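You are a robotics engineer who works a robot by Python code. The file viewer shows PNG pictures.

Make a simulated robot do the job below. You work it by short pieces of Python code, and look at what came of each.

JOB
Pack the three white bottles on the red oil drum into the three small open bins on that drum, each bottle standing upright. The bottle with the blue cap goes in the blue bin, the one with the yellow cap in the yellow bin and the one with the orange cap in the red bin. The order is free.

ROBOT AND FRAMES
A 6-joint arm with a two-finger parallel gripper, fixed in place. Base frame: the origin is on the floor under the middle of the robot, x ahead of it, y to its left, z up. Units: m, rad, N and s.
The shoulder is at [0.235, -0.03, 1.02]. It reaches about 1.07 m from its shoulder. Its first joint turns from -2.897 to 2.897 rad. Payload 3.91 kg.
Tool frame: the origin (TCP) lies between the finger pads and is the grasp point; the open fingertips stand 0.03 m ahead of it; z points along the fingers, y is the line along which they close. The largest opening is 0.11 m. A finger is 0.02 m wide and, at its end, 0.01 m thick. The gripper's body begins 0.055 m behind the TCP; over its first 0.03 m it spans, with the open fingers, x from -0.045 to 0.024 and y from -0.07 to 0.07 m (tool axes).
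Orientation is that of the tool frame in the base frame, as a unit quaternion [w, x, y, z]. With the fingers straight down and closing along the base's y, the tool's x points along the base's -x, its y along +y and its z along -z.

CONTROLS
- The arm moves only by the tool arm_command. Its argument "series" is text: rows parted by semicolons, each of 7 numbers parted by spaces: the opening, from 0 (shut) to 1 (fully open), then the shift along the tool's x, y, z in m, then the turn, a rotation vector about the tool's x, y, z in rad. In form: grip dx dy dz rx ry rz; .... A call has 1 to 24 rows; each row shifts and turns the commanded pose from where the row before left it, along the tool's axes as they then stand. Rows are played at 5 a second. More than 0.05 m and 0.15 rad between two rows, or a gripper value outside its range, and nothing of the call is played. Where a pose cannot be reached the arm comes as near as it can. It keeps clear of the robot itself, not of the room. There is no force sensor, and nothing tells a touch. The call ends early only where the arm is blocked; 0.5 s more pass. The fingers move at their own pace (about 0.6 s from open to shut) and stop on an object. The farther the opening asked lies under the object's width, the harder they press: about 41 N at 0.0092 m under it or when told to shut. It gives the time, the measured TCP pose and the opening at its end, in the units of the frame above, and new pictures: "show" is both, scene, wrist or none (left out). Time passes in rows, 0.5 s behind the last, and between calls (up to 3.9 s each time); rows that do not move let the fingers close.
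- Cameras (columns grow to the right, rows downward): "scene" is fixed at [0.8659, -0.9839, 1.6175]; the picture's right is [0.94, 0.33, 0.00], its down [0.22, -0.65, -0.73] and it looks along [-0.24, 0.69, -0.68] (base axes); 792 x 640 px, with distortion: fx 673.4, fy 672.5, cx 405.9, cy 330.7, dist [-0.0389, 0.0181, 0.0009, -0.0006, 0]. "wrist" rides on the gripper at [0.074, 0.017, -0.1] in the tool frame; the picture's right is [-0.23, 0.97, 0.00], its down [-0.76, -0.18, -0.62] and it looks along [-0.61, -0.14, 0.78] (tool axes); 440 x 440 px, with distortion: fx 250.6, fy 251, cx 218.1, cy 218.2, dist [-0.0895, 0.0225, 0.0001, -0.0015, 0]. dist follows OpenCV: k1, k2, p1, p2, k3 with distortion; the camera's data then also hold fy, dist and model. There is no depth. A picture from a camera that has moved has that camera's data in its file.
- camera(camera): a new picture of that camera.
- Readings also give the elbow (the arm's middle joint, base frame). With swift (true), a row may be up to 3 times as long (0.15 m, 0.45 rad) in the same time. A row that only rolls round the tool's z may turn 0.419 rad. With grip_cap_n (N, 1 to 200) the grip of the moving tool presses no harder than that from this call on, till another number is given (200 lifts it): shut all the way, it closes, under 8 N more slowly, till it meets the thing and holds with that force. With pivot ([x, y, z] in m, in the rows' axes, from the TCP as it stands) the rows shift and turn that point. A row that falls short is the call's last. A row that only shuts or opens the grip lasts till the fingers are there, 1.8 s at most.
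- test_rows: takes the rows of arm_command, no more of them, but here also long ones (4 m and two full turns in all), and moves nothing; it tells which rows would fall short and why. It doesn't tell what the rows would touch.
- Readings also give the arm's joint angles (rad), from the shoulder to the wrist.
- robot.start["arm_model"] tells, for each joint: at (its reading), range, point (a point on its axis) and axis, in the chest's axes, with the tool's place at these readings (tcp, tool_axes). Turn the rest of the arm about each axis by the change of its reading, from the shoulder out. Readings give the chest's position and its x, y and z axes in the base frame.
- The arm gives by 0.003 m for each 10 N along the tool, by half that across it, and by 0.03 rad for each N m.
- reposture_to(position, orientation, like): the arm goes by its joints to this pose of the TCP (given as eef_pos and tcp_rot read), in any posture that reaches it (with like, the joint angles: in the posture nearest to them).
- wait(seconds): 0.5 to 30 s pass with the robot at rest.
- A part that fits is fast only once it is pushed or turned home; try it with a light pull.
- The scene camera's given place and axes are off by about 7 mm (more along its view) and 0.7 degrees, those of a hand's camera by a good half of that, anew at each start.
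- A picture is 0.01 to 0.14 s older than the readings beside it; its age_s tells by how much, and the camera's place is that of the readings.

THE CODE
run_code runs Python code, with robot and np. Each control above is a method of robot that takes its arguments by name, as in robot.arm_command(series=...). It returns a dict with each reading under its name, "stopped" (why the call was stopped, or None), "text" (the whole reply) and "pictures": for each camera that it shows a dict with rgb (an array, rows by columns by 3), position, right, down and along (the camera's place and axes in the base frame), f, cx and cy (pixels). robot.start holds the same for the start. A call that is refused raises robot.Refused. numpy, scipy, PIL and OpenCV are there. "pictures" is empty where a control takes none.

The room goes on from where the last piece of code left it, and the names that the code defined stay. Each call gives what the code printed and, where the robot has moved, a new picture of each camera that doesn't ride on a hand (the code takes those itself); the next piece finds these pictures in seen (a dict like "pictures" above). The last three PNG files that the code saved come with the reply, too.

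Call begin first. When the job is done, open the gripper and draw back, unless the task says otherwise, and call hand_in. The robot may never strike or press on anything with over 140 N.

Request:
begin()

```text
The code runs in /workdir/runs/start0.
time: 0.0
eef_pos: [0.5209, -0.2411, 1.1964]
tcp_rot: [-0.002, 0.0, 1.0, 0.0]
finger_gap: 0.11
joint angles: [0.639, -0.269, 0.0, 2.037, 0.0, 1.374, -0.639]
elbow: [0.1757, 0.013, 1.4457]
chest position: [0.2347, 0.0005, 1.0207]
chest axes: [[1.0, 0.0, -0.0001], [0.0, 1.0, 0.0], [0.0001, 0.0, 1.0]]
at 0 s; pictures: scene
```

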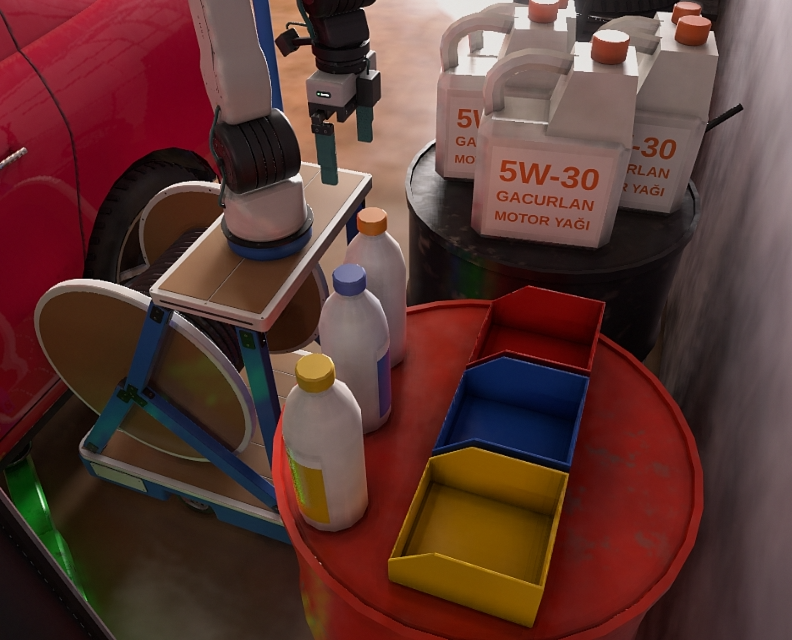

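```python
from PIL import Image
print({k:v for k,v in robot.start.items() if k not in('pictures',)})
r=robot.camera(camera='wrist')
print(r['text'])
for k,p in r['pictures'].items():
    print(k,{a:b for a,b in p.items() if a!='rgb'})
    Image.fromarray(p['rgb']).resize((880,880),Image.LANCZOS).save('w.png')
p=robot.start['pictures']['scene']
print({a:b for a,b in p.items() if a!='rgb'})
Image.fromarray(p['rgb']).resize((1584,1280),Image.LANCZOS).save('s.png')
```

```text
{'stopped': None, 'text': 'time: 0.0\neef_pos: [0.5209, -0.2411, 1.1964]\ntcp_rot: [-0.002, 0.0, 1.0, 0.0]\nfinger_gap: 0.11\njoint angles: [0.639, -0.269, 0.0, 2.037, 0.0, 1.374, -0.639]\nelbow: [0.1757, 0.013, 1.4457]\nchest position: [0.2347, 0.0005, 1.0207]\nchest axes: [[1.0, 0.0, -0.0001], [0.0, 1.0, 0.0], [0.0001, 0.0, 1.0]]', 'time': 0.0, 'eef_pos': [0.5209, -0.2411, 1.1964], 'tcp_rot': [-0.002, 0.0, 1.0, 0.0], 'finger_gap': 0.11, 'joint angles': [0.639, -0.269, 0.0, 2.037, 0.0, 1.374, -0.639], 'elbow': [0.1757, 0.013, 1.4457], 'chest position': [0.2347, 0.0005, 1.0207], 'chest axes': [[1.0, 0.0, -0.0001], [0.0, 1.0, 0.0], [0.0001, 0.0, 1.0]], 'arm_model': {'at': [0.63897, -0.26948, 0.0, 2.0375, 0.0, 1.37375, -0.63862], 'range': [[-2.86234, 2.86234], [-1.46608, 2.05949], [0.0, 0.0], [0.03491, 2.56563], [-2.86234, 2.86234], [-2.00713, 2.00713], [-3.00197, 3.00197]], 'point': [[-0.0001, -0.03, -0.1499], [-0.0001, -0.03, 0.0001], [-0.0277, -0.0095, 0.1244], [-0.06, 0.0145, 0.4256], [0.0548, -0.0708, 0.4392], [0.285, -0.2418, 0.382], [0.285, -0.2418, 0.312]], 'axis': [[0.0001, 0.0, -1.0], [0.5964, 0.8027, 0.0], [0.0, 0.0, 0.0], [0.5964, 0.8027, 0.0], [0.7872, -0.5848, -0.1958], [0.5963, 0.8027, 0.0], [0.0, 0.0, -1.0]], 'slides': [False, False, False, False, False, False, False], 'tcp': [0.285, -0.2418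, 0.177], 'tool_axes': [[-1.0, 0.0003, 0.0], [0.0003, 1.0, 0.0], [0.0, 0.0, -1.0]]}}
taken
wrist {'position': array([ 0.4452, -0.2251,  1.2964]), 'right': array([2.262e-01, 9.741e-01, 3.000e-04]), 'down': array([ 0.7619, -0.177 ,  0.6231]), 'along': array([ 0.607 , -0.1408, -0.7822]), 'f': 250.6, 'cx': 218.1, 'cy': 218.2, 'fy': 251.0, 'dist': array([-0.0895,  0.0225,  0.0001, -0.0015,  0.    ]), 'model': 'radial', 'age_s': 0.048}
{'position': array([ 0.8659, -0.9839,  1.6175]), 'right': array([0.9444, 0.3288, 0.    ]), 'down': array([ 0.2248, -0.6456, -0.7299]), 'along': array([-0.24  ,  0.6893, -0.6836]), 'f': 673.4, 'cx': 405.9, 'cy': 330.7, 'fy': 672.5, 'dist': array([-0.0389,  0.0181,  0.0009, -0.0006,  0.    ]), 'model': 'radial', 'age_s': 0.099}
at 0 s; pictures: w.png, s.png
```

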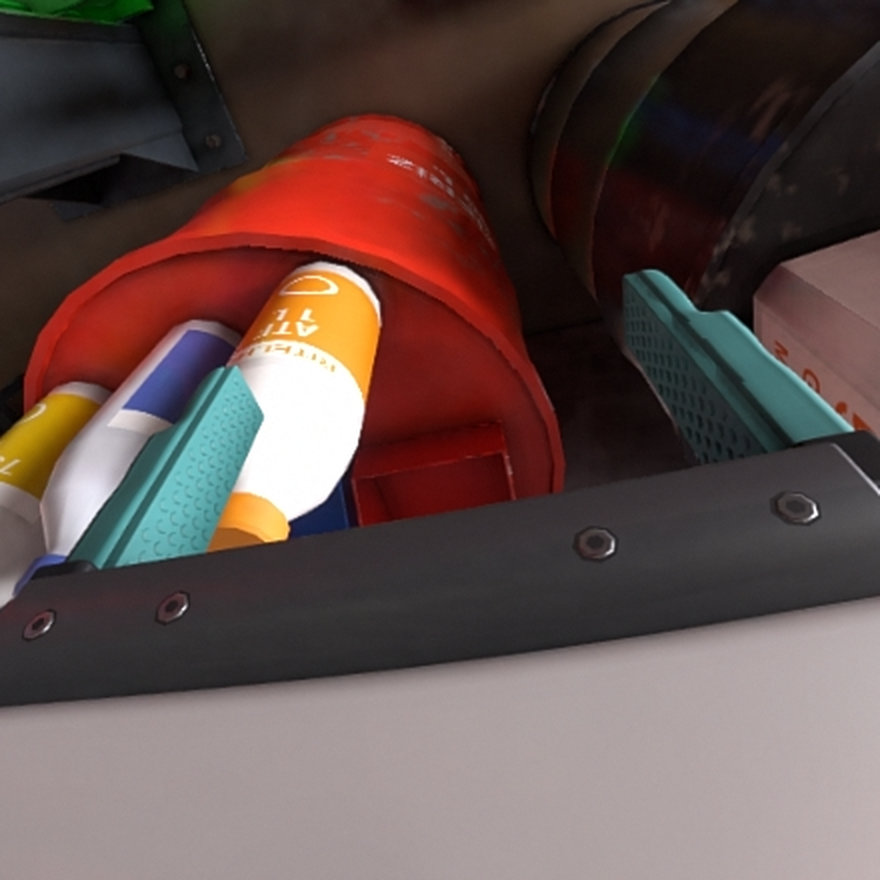

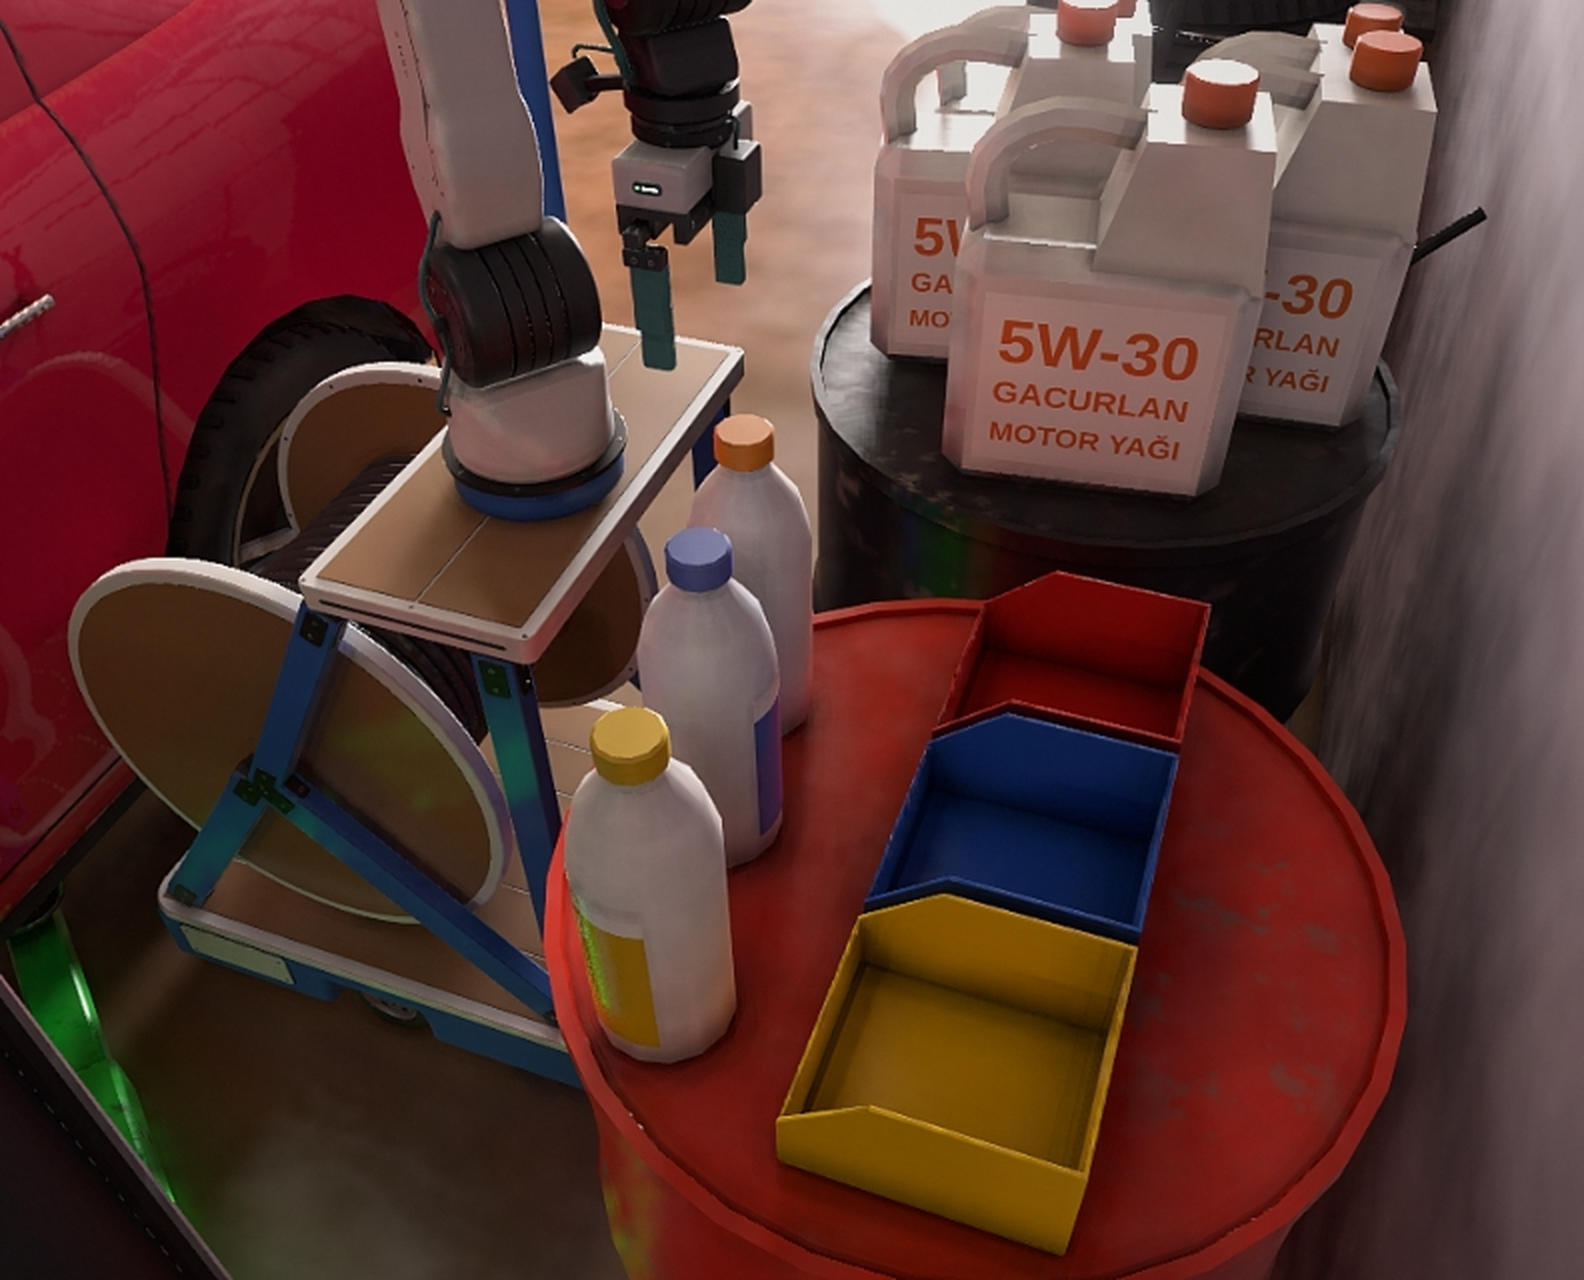

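```python
import cv2
from scipy.spatial.transform import Rotation as Rot
np.set_printoptions(precision=4,suppress=True)
def K(p): return np.array([[p['f'],0,p['cx']],[0,p.get('fy',p['f']),p['cy']],[0,0,1]])
def Rc(p): return np.array([p['right'],p['down'],p['along']]).T
def ray(p,u,v):
    n=cv2.undistortPointsIter(np.array([[[u,v]]],float),K(p),np.array(p['dist'],float),None,None,(3,100,1e-10))[0,0]
    d=Rc(p)@np.array([n[0],n[1],1]); return np.array(p['position']),d/np.linalg.norm(d)
def atz(p,u,v,z):
    o,d=ray(p,u,v); return o+d*(z-o[2])/d[2]
def proj(p,X):
    X=np.atleast_2d(X).astype(float); c=(X-p['position'])@Rc(p)
    return cv2.projectPoints(c,np.zeros(3),np.zeros(3),K(p),np.array(p['dist'],float))[0][:,0]
def tri(*obs):
    A=np.zeros((3,3));b=np.zeros(3);rs=[]
    for p,u,v in obs:
        o,d=ray(p,u,v);M=np.eye(3)-np.outer(d,d);A+=M;b+=M@o;rs.append((o,M))
    X=np.linalg.solve(A,b);return X,[np.linalg.norm(M@(X-o)) for o,M in rs]
S0=robot.start['pictures']['scene'];W0=r['pictures']['wrist']
print('red far corner',tri((S0,605,302),(W0,250,212)),tri((S0,529,286),(W0,254,227)),tri((S0,492,300),(W0,251,212)))
for z in (0.85,0.88,0.9):
    print(z)
    for n,(u,v) in dict(yb=(333,505),yc1=(390,578),yc2=(532,626),rimL=(273,450),rimR=(703,480),rimT=(460,299)).items():
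        print(n,atz(S0,u,v,z))
print('orange cap',tri((S0,372,222),(W0,122,265)))
```

```text
red far corner (array([ 0.8368, -0.1971,  0.9139]), [np.float64(0.08316076549213042), np.float64(0.08316076549213042)]) (array([ 0.7651, -0.2128,  0.9704]), [np.float64(0.030034589362565093), np.float64(0.030034589362565305)]) (array([ 0.7259, -0.2213,  0.9526]), [np.float64(0.013563529181418085), np.float64(0.013563529181417913)])
0.85
yb [ 0.6162 -0.5568  0.85  ]
yc1 [ 0.7215 -0.627   0.85  ]
yc2 [ 0.8947 -0.6286  0.85  ]
rimL [ 0.5009 -0.503   0.85  ]
rimR [ 1.075  -0.3575  0.85  ]
rimT [ 0.6594 -0.1017  0.85  ]
0.88
yb [ 0.626  -0.5735  0.88  ]
yc1 [ 0.7271 -0.641   0.88  ]
yc2 [ 0.8935 -0.6425  0.88  ]
rimL [ 0.5152 -0.5218  0.88  ]
rimR [ 1.0668 -0.3819  0.88  ]
rimT [ 0.6674 -0.1362  0.88  ]
0.9
yb [ 0.6325 -0.5846  0.9   ]
yc1 [ 0.7309 -0.6503  0.9   ]
yc2 [ 0.8928 -0.6517  0.9   ]
rimL [ 0.5247 -0.5344  0.9   ]
rimR [ 1.0614 -0.3983  0.9   ]
rimT [ 0.6728 -0.1592  0.9   ]
orange cap (array([ 0.5957, -0.3456,  1.1502]), [np.float64(0.004161584572861384), np.float64(0.0041615845728612145)])
at 0 s; pictures: none, as the robot has not moved
```

```python
def q2R(q): return Rot.from_quat([q[1],q[2],q[3],q[0]])
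RD=Rot.from_matrix(np.array([[-1,0,0],[0,1,0],[0,0,-1.]]))
st=dict(p=np.array(robot.start['eef_pos']),R=q2R(robot.start['tcp_rot']),g=1.0)
def Rdown(yaw=0,tilt=0): return Rot.from_euler('z',yaw)*Rot.from_euler('y',tilt)*RD
def rows_to(p,R=None,g=None,step=0.03,rstep=0.1,p0=None,R0=None,smooth=True):
    p0=st['p'] if p0 is None else p0;R0=st['R'] if R0 is None else R0
    R=R0 if R is None else R; g=st['g'] if g is None else g
    p=np.array(p,float);rv=(R0.inv()*R).as_rotvec()
    n=max(1,int(np.ceil(max(np.linalg.norm(p-p0)/step,np.linalg.norm(rv)/rstep)*(1.3 if smooth else 1))))
    t=np.linspace(0,1,n+1)
    s=(0.4*t+0.6*(3*t**2-2*t**3)) if smooth else t
    rows=[]
    for i in range(n):
        Ri=R0*Rot.from_rotvec(rv*s[i]);d=Ri.inv().apply((p-p0)*(s[i+1]-s[i]));w=rv*(s[i+1]-s[i])
        rows.append(' '.join('%.6f'%x for x in [g,*d,*w]))
    return rows,p,R,g
last={}
def brief(r): print('t',r['time'],'pos',r['eef_pos'],'q',r['tcp_rot'],'gap',r['finger_gap'],'stopped',r['stopped'],'J',r['joint angles'])
def move(p,R=None,g=None,step=0.03,rstep=0.1,show=None,**kw):
    global last
    rows,p,R,g=rows_to(p,R,g,step,rstep)
    for i in range(0,len(rows),24):
        a=dict(series='; '.join(rows[i:i+24]),**kw)
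        if show and i+24>=len(rows): a['show']=show
        last=robot.arm_command(**a)
        if last['stopped']:
            print(last['text']); st.update(p=np.array(last['eef_pos']),R=q2R(last['tcp_rot']),g=g); raise RuntimeError('stopped')
    st.update(p=p,R=R,g=g);brief(last)
    e=np.linalg.norm(np.array(last['eef_pos'])-p)
    if e>0.004: print('POS ERR',np.array(last['eef_pos'])-p, last['text'])
    return last
def save(p,name,s=2,box=None):
    im=Image.fromarray(p['rgb'])
    if box: im=im.crop(box)
    im.resize((int(im.width*s),int(im.height*s)),Image.BICUBIC).save(name)
def cam(c): return robot.camera(camera=c)['pictures'][c]
move([0.521,-0.241,1.36],RD)
move([0.56,-0.45,1.38],RD)
W1=cam('wrist');save(W1,'w1.png',3,(0,0,440,330))
move([0.72,-0.45,1.38],RD)
W2=cam('wrist');save(W2,'w2.png',3,(0,0,440,330))
```

```text
t 2.1 pos [0.5178, -0.2415, 1.3614] q [-0.002, 0.0, 1.0, 0.0] gap 0.11 stopped None J [0.642, -0.241, 0.0, 1.627, 0.0, 1.754, -0.642]
t 4.5 pos [0.5569, -0.4513, 1.3825] q [-0.002, 0.0, 1.0, 0.0] gap 0.11 stopped None J [0.918, 0.204, 0.0, 1.098, 0.0, 1.841, -0.918]
POS ERR [-0.0031 -0.0013  0.0025] time: 4.5
eef_pos: [0.5569, -0.4513, 1.3825]
tcp_rot: [-0.002, 0.0, 1.0, 0.0]
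finger_gap: 0.11
joint angles: [0.918, 0.204, 0.0, 1.098, 0.0, 1.841, -0.918]
elbow: [0.3113, -0.1309, 1.4353]
joints allow a turn about the tool's z of: [3.84, -2.094]
chest position: [0.2347, 0.0004, 1.0207]
chest axes: [[1.0, 0.0, -0.0001], [0.0, 1.0, 0.0], [0.0001, 0.0, 1.0]]
t 6.3 pos [0.7112, -0.4506, 1.379] q [0.002, 0.001, 1.0, 0.001] gap 0.11 stopped None J [0.724, 0.565, 0.0, 0.557, 0.005, 2.016, -0.719]
POS ERR [-0.0088 -0.0006 -0.001 ] time: 6.3
eef_pos: [0.7112, -0.4506, 1.379]
tcp_rot: [0.002, 0.001, 1.0, 0.001]
finger_gap: 0.11
joint angles: [0.724, 0.565, 0.0, 0.557, 0.005, 2.016, -0.719]
elbow: [0.4354, -0.2037, 1.3583]
out of reach, approached as far as the arm can: row 7 (row 7: joint 5 at its end (1 is at the shoulder); short by 0.006 m and 0.0 rad)
joints allow a turn about the tool's z of: [3.665, -2.269]
chest position: [0.2347, 0.0004, 1.0207]
chest axes: [[1.0, 0.0, -0.0001], [0.0, 1.0, 0.0001], [0.0001, -0.0001, 1.0]]
at 6 s; pictures: scene, w1.png, w2.png
```

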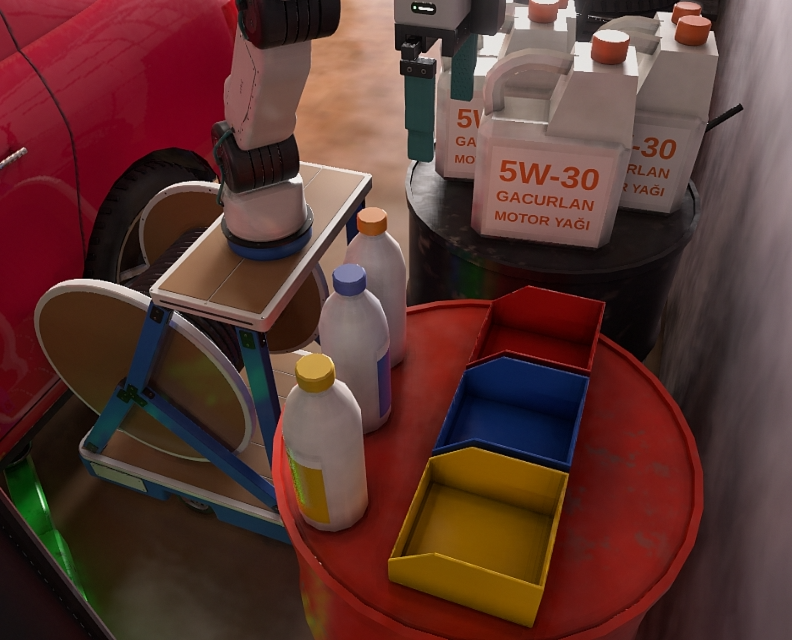

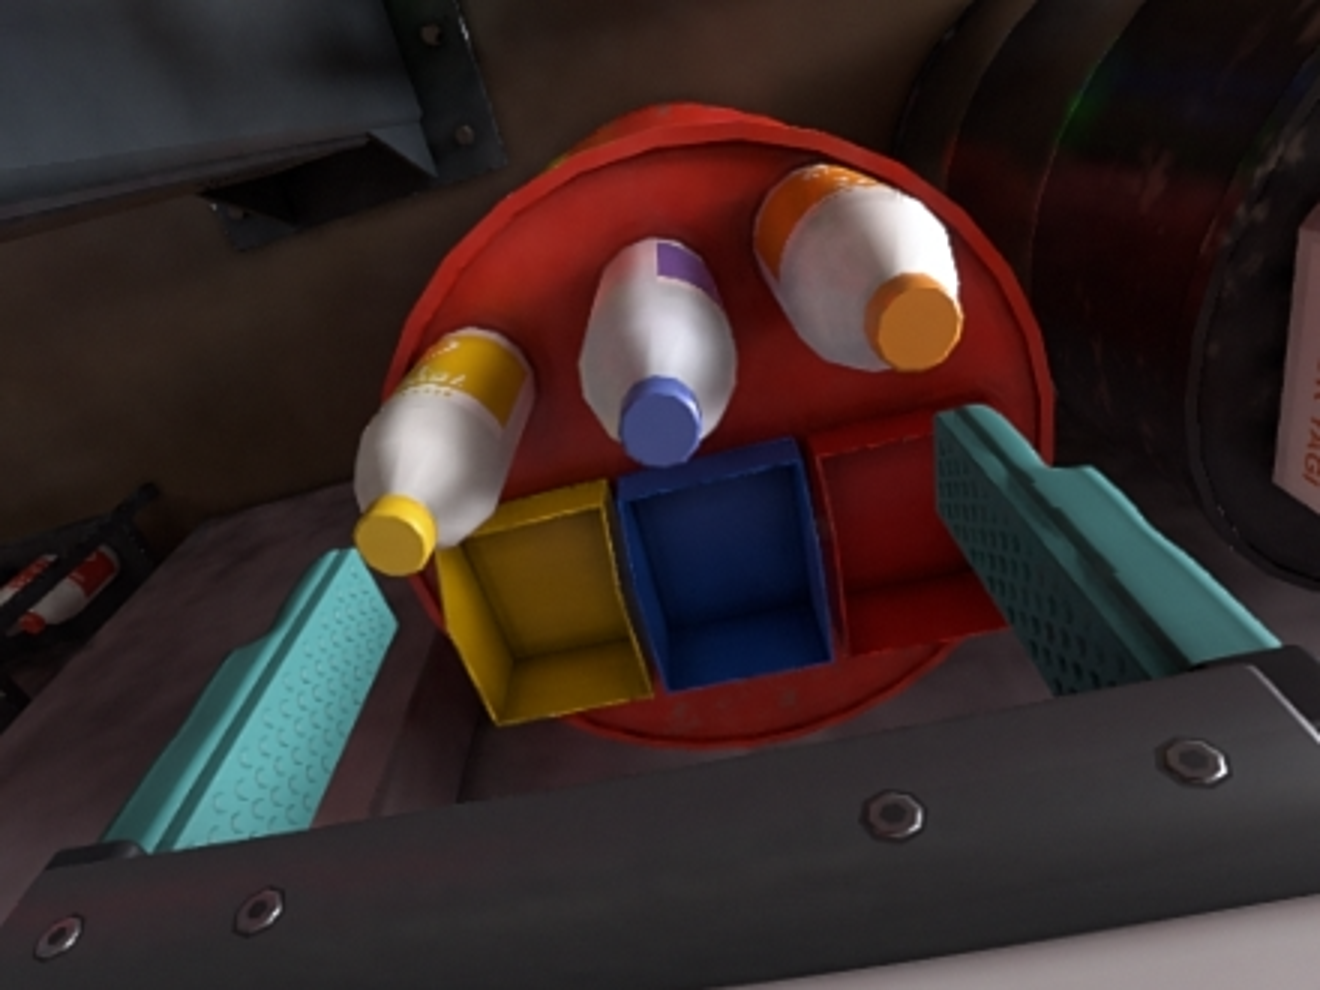

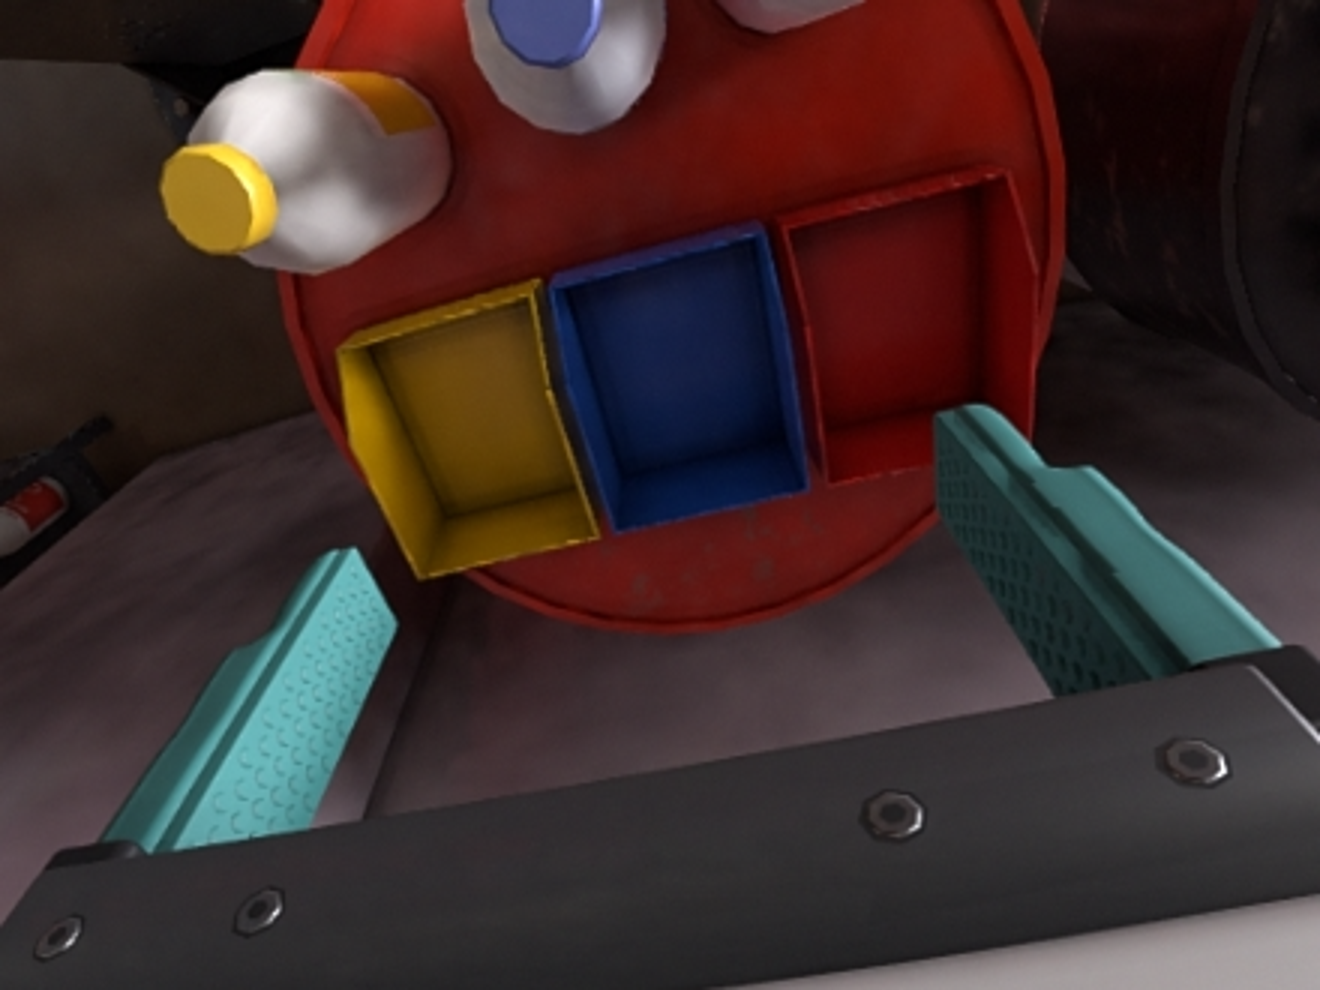

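```python
st['p']=np.array(last['eef_pos'])
def w(p,U,V,s=3): return (p,(U+.5)/s-.5,(V+.5)/s-.5)
def s_(U,V): return w(S0,U,V,2)
P={}
P['capY']=[w(W1,393,541),w(W2,207,200),s_(630,734)]
P['capB']=[w(W1,660,429),s_(699,547)]
P['capO']=[w(W1,920,328),s_(745,431)]
P['Y_back_near']=[w(W1,497,724),w(W2,420,579),s_(1087,1173)]
P['Y_back_far']=[w(W1,653,695),w(W2,600,537),s_(1137,947)]
P['Y_front_near']=[w(W2,337,349),s_(777,1117)]
P['Y_front_far']=[w(W1,607,500),w(W2,541,288),s_(861,915)]
P['B_back_near']=[w(W1,670,691),w(W2,616,533),s_(1140,932)]
P['B_back_far']=[w(W1,833,660),w(W2,808,489),s_(1178,755)]
P['B_front_far']=[w(W1,801,457),w(W2,767,232),s_(931,740)]
P['R_back_near']=[w(W1,848,656),w(W2,828,484),s_(1180,742)]
P['R_back_far']=[s_(1211,604),w(W2,1030,440)]
P['R_front_far']=[w(W2,1008,174),s_(985,601)]
P['R_knee_far']=[w(W2,1037,272),s_(1058,572)]
P['Y_floor_back_far']=[w(W2,572,486),s_(1103,1035)]
P['Y_floor_front_far']=[w(W2,524,300),s_(862,962)]
for k,o in P.items():
    X,e=tri(*o);print(k,X,np.array(e), tri(*o[:2])[0] if len(o)==3 else '')
```

```text
capY [ 0.6356 -0.601   1.161 ] [0.0029 0.0043 0.0061] [ 0.6327 -0.6022  1.1615]
capB [ 0.6126 -0.4579  1.1582] [0.0045 0.0045] 
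capO [ 0.594  -0.3406  1.1557] [0.0046 0.0046] 
Y_back_near [ 0.8892 -0.667   1.0161] [0.0025 0.0016 0.0022] [ 0.8949 -0.6724  1.0062]
Y_back_far [ 0.8903 -0.5299  1.0116] [0.0017 0.0016 0.0025] [ 0.892  -0.5314  1.0072]
Y_front_near [ 0.7335 -0.6675  0.9767] [0.003 0.003] 
Y_front_far [ 0.732  -0.5268  0.9652] [0.0029 0.0023 0.0051] [ 0.7309 -0.5287  0.9613]
B_back_near [ 0.8909 -0.5172  1.0092] [0.0023 0.0029 0.0019] [ 0.8914 -0.518   1.007 ]
B_back_far [ 0.89   -0.3798  1.0087] [0.0021 0.0037 0.0045] [ 0.8885 -0.3809  1.0073]
B_front_far [ 0.732  -0.3794  0.9662] [0.0046 0.0035 0.0072] [ 0.7327 -0.3803  0.9539]
R_back_near [ 0.8899 -0.3665  1.0071] [0.0019 0.0029 0.0042] [ 0.889  -0.3674  1.0051]
R_back_far [ 0.8906 -0.228   1.0077] [0.0057 0.0057] 
R_front_far [ 0.7331 -0.2347  0.9728] [0.0062 0.0062] 
R_knee_far [ 0.7823 -0.23    1.0093] [0.0061 0.0061] 
Y_floor_back_far [ 0.881  -0.5509  0.9505] [0.0063 0.0063] 
Y_floor_front_far [ 0.7407 -0.544   0.9471] [0.0029 0.0029]
at 6 s; pictures: none, as the robot has not moved
```

```python
RG=Rdown(np.radians(-30),np.radians(-30))
print(RG.as_matrix())
def test(pts,R):
    rows=[];p0,R0=st['p'],st['R']
    for p in pts:
        rr,p0,R0,_=rows_to(p,R,step=9,rstep=9,p0=p0,R0=R0,smooth=False);rows+=rr
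    print(robot.test_rows(series='; '.join(rows))['text'])
move([0.62,-0.42,1.33],RD)
st['p']=np.array(last['eef_pos'])
test([[0.56,-0.36,1.27],[0.594,-0.34,1.15],[0.594,-0.34,1.26],[0.81,-0.298,1.26],[0.81,-0.298,1.15],[0.81,-0.45,1.26],[0.81,-0.6,1.26],[0.81,-0.6,1.15],[0.635,-0.6,1.26],[0.635,-0.6,1.15]],RG)
save(S0,'s.png',5,(265,190,425,410))
```

```text
[[-0.75   0.5    0.433]
 [ 0.433  0.866 -0.25 ]
 [-0.5   -0.    -0.866]]
t 7.8 pos [0.6233, -0.4207, 1.3313] q [0.005, -0.001, 1.0, -0.002] gap 0.11 stopped None J [0.789, 0.202, 0.0, 1.223, 0.002, 1.705, -0.789]
every row is in reach
at 8 s; pictures: scene, s.png
```

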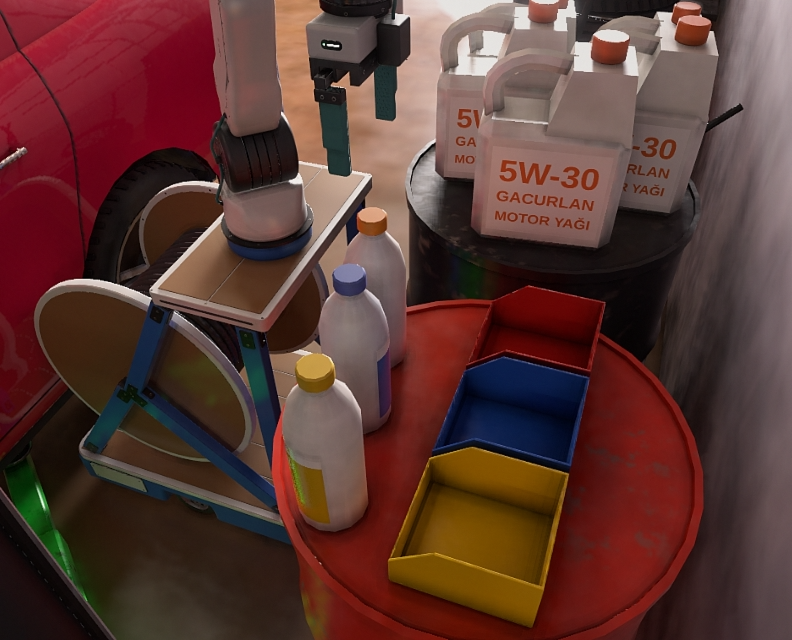

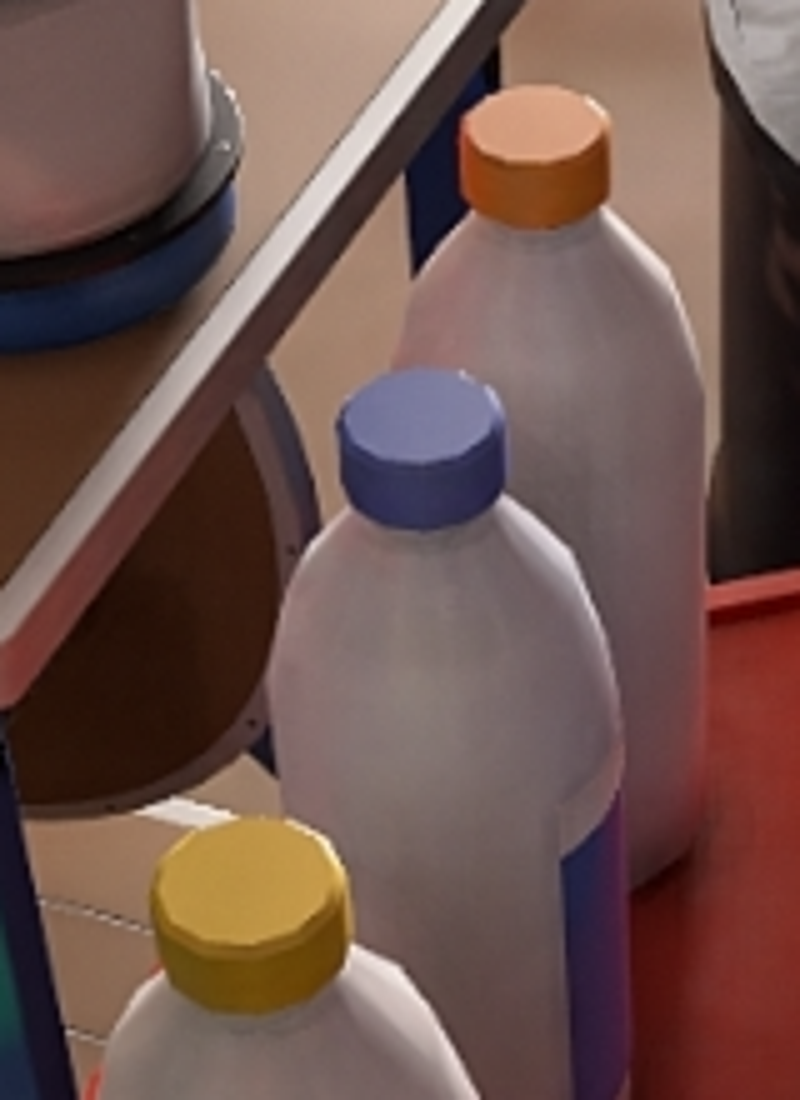

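```python
def sync(): st.update(p=np.array(last['eef_pos']),R=q2R(last['tcp_rot']))
def go(p,R=None,**k):
    sync(); r=move(p,RG if R is None else R,**k)
    print('   rot err',(q2R(r['tcp_rot'])*(RG if R is None else R).inv()).as_rotvec()); return r
go([0.60,-0.42,1.29])
W3=cam('wrist');save(W3,'w1.png',3,(0,0,440,330))
go([0.55,-0.36,1.25])
W4=cam('wrist');save(W4,'w2.png',3,(0,0,440,330))
S4=cam('scene');save(S4,'s.png',4,(240,40,480,320));L4=last
```

```text
t 10.3 pos [0.5995, -0.4193, 1.2892] q [0.249, 0.252, 0.933, -0.065] gap 0.11 stopped None J [0.89, -0.086, 0.0, 1.717, 0.213, 1.03, -0.429]
   rot err [ 0.0052  0.0006 -0.0029]
t 11.5 pos [0.5489, -0.3599, 1.248] q [0.251, 0.249, 0.933, -0.068] gap 0.11 stopped None J [0.894, -0.269, 0.0, 1.981, 0.225, 0.942, -0.457]
   rot err [-0.0029 -0.0012  0.0015]
at 12 s; pictures: scene, w1.png, w2.png, s.png
```

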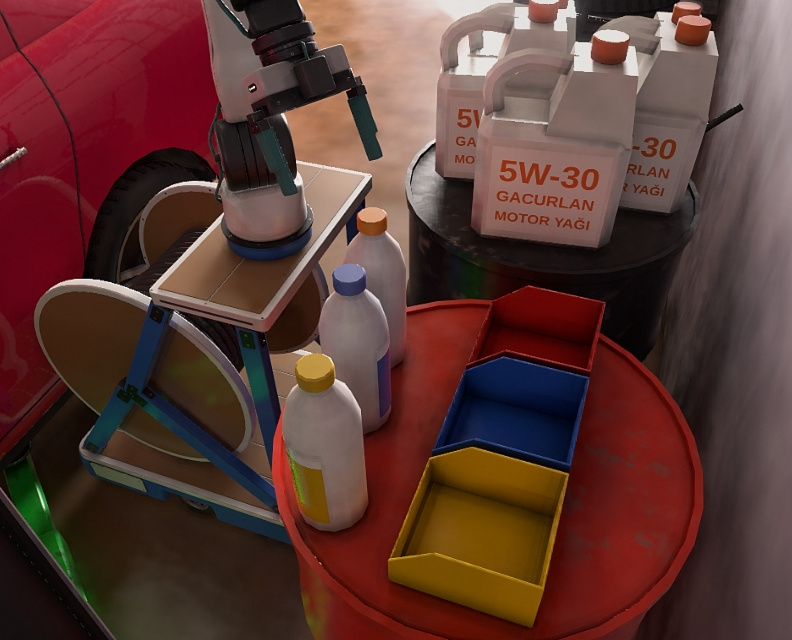

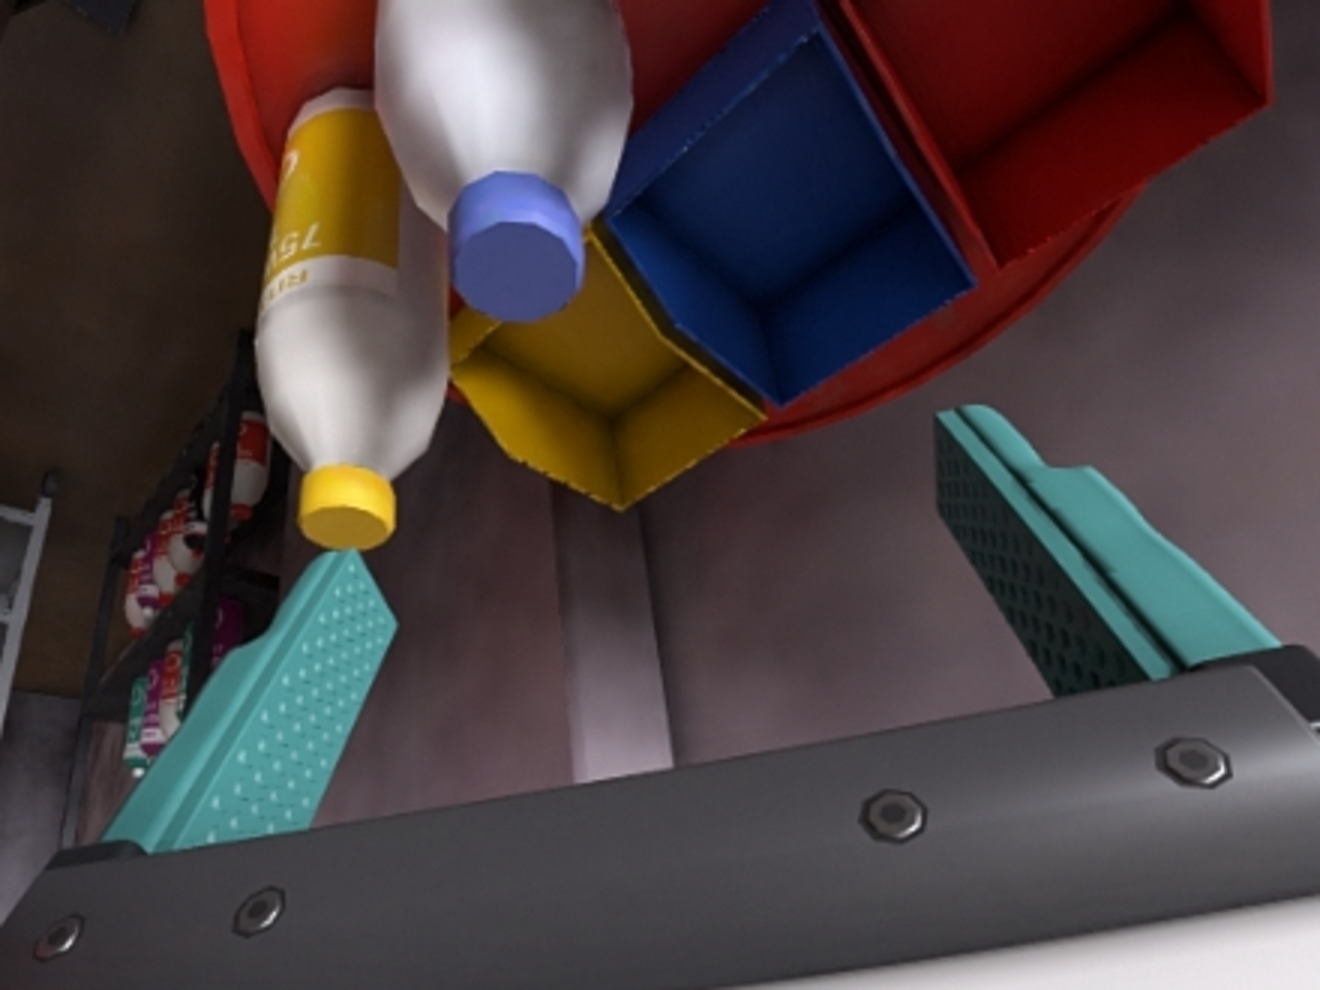

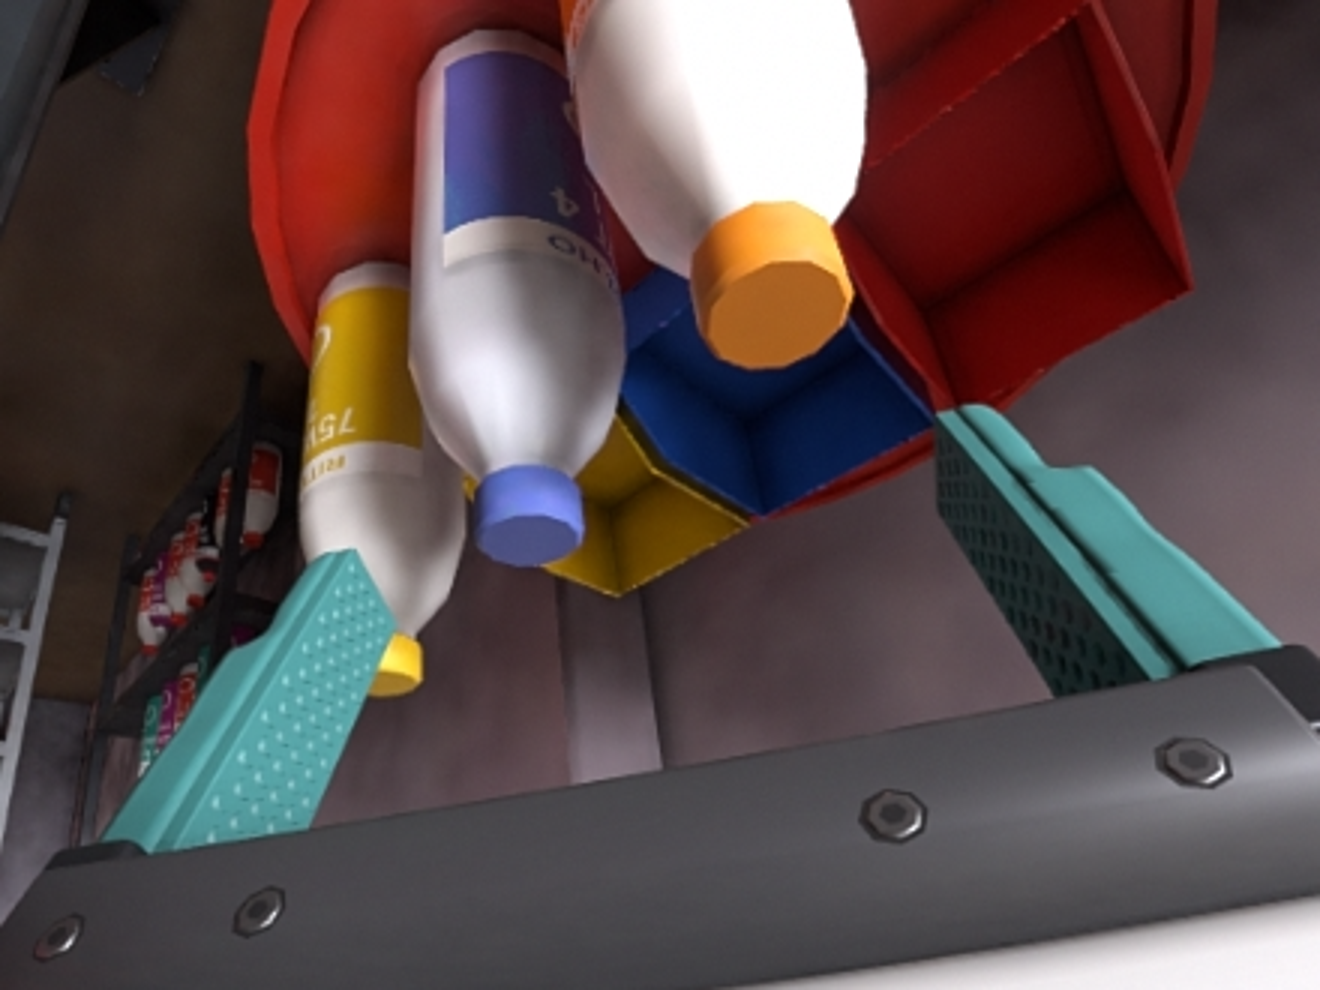

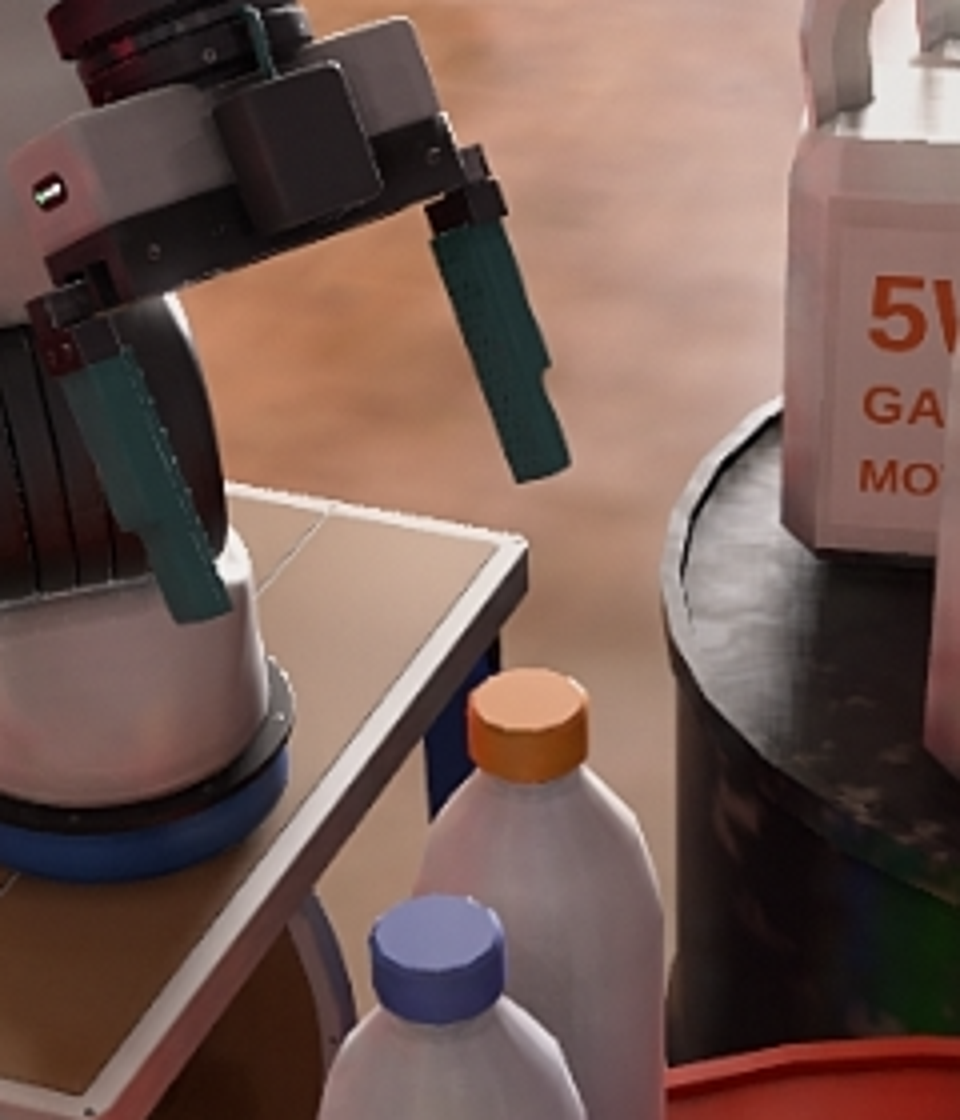

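```python
from scipy.optimize import least_squares
def sc(U,V): return (S0,265+(U+.5)/5-.5,190+(V+.5)/5-.5)
P['capY']=[w(W1,393,541),w(W2,207,200),sc(248,880),w(W3,346,527)]
P['capB']=[w(W1,660,429),sc(421,415),w(W3,517,271),w(W4,527,540)]
P['capO']=[w(W1,920,328),sc(534,124),w(W4,775,314)]
P['Y_back_near']+=[w(W3,622,511),w(W4,618,598)]
P['Y_back_far']+=[w(W3,767,417),w(W4,751,523)]
P['B_back_near']+=[w(W3,781,405),w(W4,761,517)]
P['B_back_far']+=[w(W3,976,286)]
P['R_back_near']+=[w(W3,999,268)]
P['R_back_far']=[s_(1211,604),w(W3,1271,103),w(W4,1194,288)]
P['Y_floor_back_near']=[w(W1,514,660),w(W2,445,517),w(W3,614,418),w(W4,610,510)]
P['B_floor_back_near']=[w(W1,667,629),w(W2,621,476),w(W3,762,310),w(W4,748,421)]
P['R_floor_back_far']=[w(W3,1190,15),w(W4,1128,187),w(W2,980,396)]
for k in ['Y_floor_back_far','Y_floor_front_far']: P.pop(k,None)
names=list(P)
def corr(p,x):
    q=dict(p); d=x[:6] if p['f']>600 else x[6:12]
    R=Rc(p)@Rot.from_rotvec(d[3:]).as_matrix()
    q['position']=np.array(p['position'])+Rc(p)@d[:3];q['right'],q['down'],q['along']=R.T
    return q
def res(x):
    o=[]
    for i,k in enumerate(names):
        X=x[12+3*i:15+3*i]
        for p,u,v in P[k]: o+=list((proj(corr(p,x),X)[0]-[u,v])/0.7)
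    o+=list(x[:3]/0.007)+list(x[3:6]/0.01)+list(x[6:9]/0.003)+list(x[9:12]/0.006)
    return np.array(o)
x0=np.r_[np.zeros(12),np.concatenate([tri(*P[k])[0] for k in names])]
sol=least_squares(res,x0,loss='soft_l1',x_scale=0.01);XC=sol.x
print(XC[:12],np.sqrt(np.mean(sol.fun**2)))
PT={k:XC[12+3*i:15+3*i] for i,k in enumerate(names)}
for k in names: print(k,PT[k],[np.round(np.linalg.norm(proj(corr(p,XC),PT[k])[0]-[u,v]),1) for p,u,v in P[k]])
# finger tip corners in wrist image
Rt=q2R(L4['tcp_rot']);pt=np.array(L4['eef_pos'])
tips=np.array([[sx*.01,sy*.055,.03] for sy in(-1,1) for sx in (1,-1)])
print((proj(corr(W4,XC),pt+Rt.apply(tips))+.5)*3)
print((proj(W4,pt+Rt.apply(tips))+.5)*3)
print((proj(corr(S4,XC),pt+Rt.apply(tips))+.5-[240,40])*4)
```

```text
[-0.0029 -0.009  -0.013  -0.019  -0.0035 -0.0015  0.0005  0.0001  0.0037
 -0.0025 -0.006   0.0118] 0.6652203502876147
capY [ 0.6342 -0.6029  1.1588] [np.float64(1.0), np.float64(0.6), np.float64(0.5), np.float64(0.3)]
capB [ 0.6105 -0.4614  1.1581] [np.float64(0.2), np.float64(0.3), np.float64(0.3), np.float64(0.4)]
capO [ 0.5928 -0.346   1.1571] [np.float64(0.6), np.float64(0.4), np.float64(0.1)]
Y_back_near [ 0.8917 -0.6726  1.0107] [np.float64(0.6), np.float64(0.2), np.float64(0.1), np.float64(0.1), np.float64(0.3)]
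Y_back_far [ 0.8927 -0.5342  1.0072] [np.float64(0.1), np.float64(0.3), np.float64(0.2), np.float64(0.2), np.float64(0.7)]
Y_front_near [ 0.7327 -0.673   0.9653] [np.float64(0.2), np.float64(0.1)]
Y_front_far [ 0.7336 -0.5303  0.9576] [np.float64(0.4), np.float64(0.5), np.float64(0.3)]
B_back_near [ 0.8927 -0.5226  1.0057] [np.float64(1.1), np.float64(0.5), np.float64(0.3), np.float64(0.3), np.float64(0.6)]
B_back_far [ 0.8925 -0.3847  1.007 ] [np.float64(0.6), np.float64(0.4), np.float64(0.2), np.float64(0.3)]
B_front_far [ 0.7348 -0.3824  0.9614] [np.float64(0.8), np.float64(0.5), np.float64(0.2)]
R_back_near [ 0.8925 -0.3707  1.0046] [np.float64(0.2), np.float64(0.3), np.float64(0.1), np.float64(0.2)]
R_back_far [ 0.8938 -0.2326  1.0055] [np.float64(0.2), np.float64(1.0), np.float64(1.1)]
R_front_far [ 0.7351 -0.2358  0.9644] [np.float64(0.0), np.float64(0.0)]
R_knee_far [ 0.7845 -0.2329  1.0043] [np.float64(0.4), np.float64(0.3)]
Y_floor_back_near [ 0.8885 -0.6682  0.9254] [np.float64(0.2), np.float64(1.0), np.float64(1.0), np.float64(0.5)]
B_floor_back_near [ 0.8926 -0.5193  0.9196] [np.float64(0.5), np.float64(0.9), np.float64(0.4), np.float64(1.0)]
R_floor_back_far [ 0.8941 -0.2363  0.9198] [np.float64(1.9), np.float64(1.2), np.float64(1.0)]
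[[380.0485 558.6153]
 [422.3241 636.253 ]
 [945.7548 430.9002]
 [947.2911 526.7493]]
[[385.2632 559.8694]
 [425.1643 636.2067]
 [938.2057 443.0366]
 [939.0071 535.8242]]
[[221.2989 602.3135]
 [252.1714 596.8015]
 [525.3546 473.132 ]
 [560.5254 465.387 ]]
at 12 s; pictures: none, as the robot has not moved
```

```python
ft=[(355,549),(398,624),(936,414),(938,513)]
def res2(x):
    o=list(res(x[:-3]));hg,hw,tz=x[-3:]
    T=np.array([[sx*hw,sy*hg,tz] for sy in(-1,1) for sx in (1,-1)]);Xw=pt+Rt.apply(T)
    o+=list(((proj(corr(W4,x),Xw)-((np.array(ft)+.5)/3-.5))/0.7).ravel())
    o+=list(((proj(corr(S4,x),Xw[[1,2]])-((np.array([(232,608),(517,483)])+.5)/4-.5+[240,40]))/1.2).ravel())
    o+=[(hg-.055)/.002,(hw-.01)/.001,(tz-.03)/.001]
    return np.array(o)
sol=least_squares(res2,np.r_[XC,.055,.01,.03],loss='soft_l1',x_scale=0.01);XC=sol.x
print(XC[:12],XC[-3:],np.sqrt(np.mean(sol.fun**2)),sol.fun[-15:])
PT={k:XC[12+3*i:15+3*i] for i,k in enumerate(names)}
for k in names: print(k,PT[k])
def side(p,u,v,c):
    o,d=ray(corr(p,XC),u,v);t=-(o[:2]-c[:2])@d[:2]/(d[:2]@d[:2]);X=o+t*d
    return np.round([np.linalg.norm(X[:2]-c[:2]),X[2]-c[2]],4)
print('blue profile from W4')
for U,V in [(472,540),(474,500),(583,528),(581,492),(575,478),(480,482),(607,437),(440,448),(625,360),(411,362),(415,90)]:
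    print((U,V),side(*w(W4,U,V),PT['capB']))
print('yellow profile from W3')
for U,V in [(299,520),(301,487),(396,515),(394,490),(392,480),(305,472),(429,446),(271,428),(447,385),(257,345)]:
    print((U,V),side(*w(W3,U,V),PT['capY']))
```

```text
[-0.0013 -0.0117 -0.0114 -0.0177 -0.0023  0.0002  0.0043  0.0029  0.0026
 -0.0018 -0.008   0.0117] [0.0571 0.01   0.0297] 0.6755605481369712 [-0.0366 -0.2683  0.2733  1.0269 -0.2205  0.365   0.0618 -0.6167  0.4561
  0.5965  0.63   -0.4353  1.0502  0.0269 -0.2548]
capY [ 0.6359 -0.6001  1.1621]
capB [ 0.6124 -0.4589  1.1614]
capO [ 0.5948 -0.3436  1.1604]
Y_back_near [ 0.8923 -0.6699  1.0144]
Y_back_far [ 0.8936 -0.5318  1.0108]
Y_front_near [ 0.734  -0.67    0.9694]
Y_front_far [ 0.7349 -0.5277  0.9615]
B_back_near [ 0.8936 -0.5203  1.0093]
B_back_far [ 0.8936 -0.3827  1.0106]
B_front_far [ 0.7365 -0.3801  0.9652]
R_back_near [ 0.8936 -0.3687  1.0082]
R_back_far [ 0.8953 -0.231   1.009 ]
R_front_far [ 0.737  -0.2338  0.9682]
R_knee_far [ 0.7863 -0.2309  1.0078]
Y_floor_back_near [ 0.8896 -0.6661  0.9286]
B_floor_back_near [ 0.8937 -0.5172  0.923 ]
R_floor_back_far [ 0.8955 -0.2346  0.9232]
blue profile from W4
(472, 540) [0.0191 0.0003]
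(474, 500) [ 0.018 -0.016]
(583, 528) [ 0.0192 -0.0025]
(581, 492) [ 0.0198 -0.0174]
(575, 478) [ 0.0181 -0.0237]
(480, 482) [ 0.0157 -0.0238]
(607, 437) [ 0.0313 -0.0395]
(440, 448) [ 0.0294 -0.0371]
(625, 360) [ 0.0417 -0.0735]
(411, 362) [ 0.0399 -0.0749]
(415, 90) [ 0.0415 -0.246 ]
yellow profile from W3
(299, 520) [0.0183 0.0002]
(301, 487) [ 0.0186 -0.0157]
(396, 515) [ 0.0193 -0.0064]
(394, 490) [ 0.0183 -0.019 ]
(392, 480) [ 0.0174 -0.0242]
(305, 472) [ 0.0176 -0.0235]
(429, 446) [ 0.0328 -0.0427]
(271, 428) [ 0.0322 -0.042 ]
(447, 385) [ 0.0408 -0.0777]
(257, 345) [ 0.0416 -0.0841]
at 12 s; pictures: none, as the robot has not moved
```

```python
fw=np.array([np.cos(np.radians(-30)),np.sin(np.radians(-30)),0]);tz=RG.apply([0,0,1])
def gpos(c): return np.array([c[0],c[1],1.169])-0.009*fw
gO=gpos(PT['capO'])
go(gO+[0,0,0.06],g=0.8)
go(gO+[0,0,0.02],step=0.015)
go(gO,step=0.01)
W5=cam('wrist');S5=cam('scene')
def mark(p,X,name,s,box):
    im=np.array(Image.fromarray(p['rgb']).crop(box).resize((int((box[2]-box[0])*s),int((box[3]-box[1])*s)),Image.BICUBIC))
    for u,v in proj(corr(p,XC),X): cv2.circle(im,(int((u+.5-box[0])*s),int((v+.5-box[1])*s)),2,(0,255,0),-1)
    Image.fromarray(im).save(name)
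def ring(c,r,dz=0,n=24): a=np.linspace(0,2*np.pi,n,endpoint=False);return np.array(c)+np.c_[r*np.cos(a),r*np.sin(a),dz+0*a]
mark(W5,ring(PT['capO'],.019),'w1.png',3,(0,0,440,330));mark(S5,ring(PT['capO'],.019),'s.png',5,(290,120,450,300));print(gO)
```

```text
t 12.6 pos [0.5875, -0.3412, 1.2306] q [0.25, 0.249, 0.933, -0.07] gap 0.0882 stopped None J [0.777, -0.237, 0.0, 1.995, 0.157, 0.88, -0.323]
   rot err [-0.0061  0.0016  0.0004]
t 13.8 pos [0.5872, -0.3359, 1.1888] q [0.247, 0.251, 0.934, -0.065] gap 0.0882 stopped None J [0.773, -0.229, 0.0, 2.084, 0.176, 0.791, -0.34]
   rot err [ 0.0058  0.005  -0.0008]
t 14.8 pos [0.5844, -0.3397, 1.1699] q [0.253, 0.251, 0.932, -0.066] gap 0.0882 stopped None J [0.784, -0.22, 0.0, 2.124, 0.199, 0.733, -0.372]
   rot err [ 0.0007 -0.0067 -0.0015]
[ 0.587  -0.3391  1.169 ]
at 15 s; pictures: scene, w1.png, s.png
```

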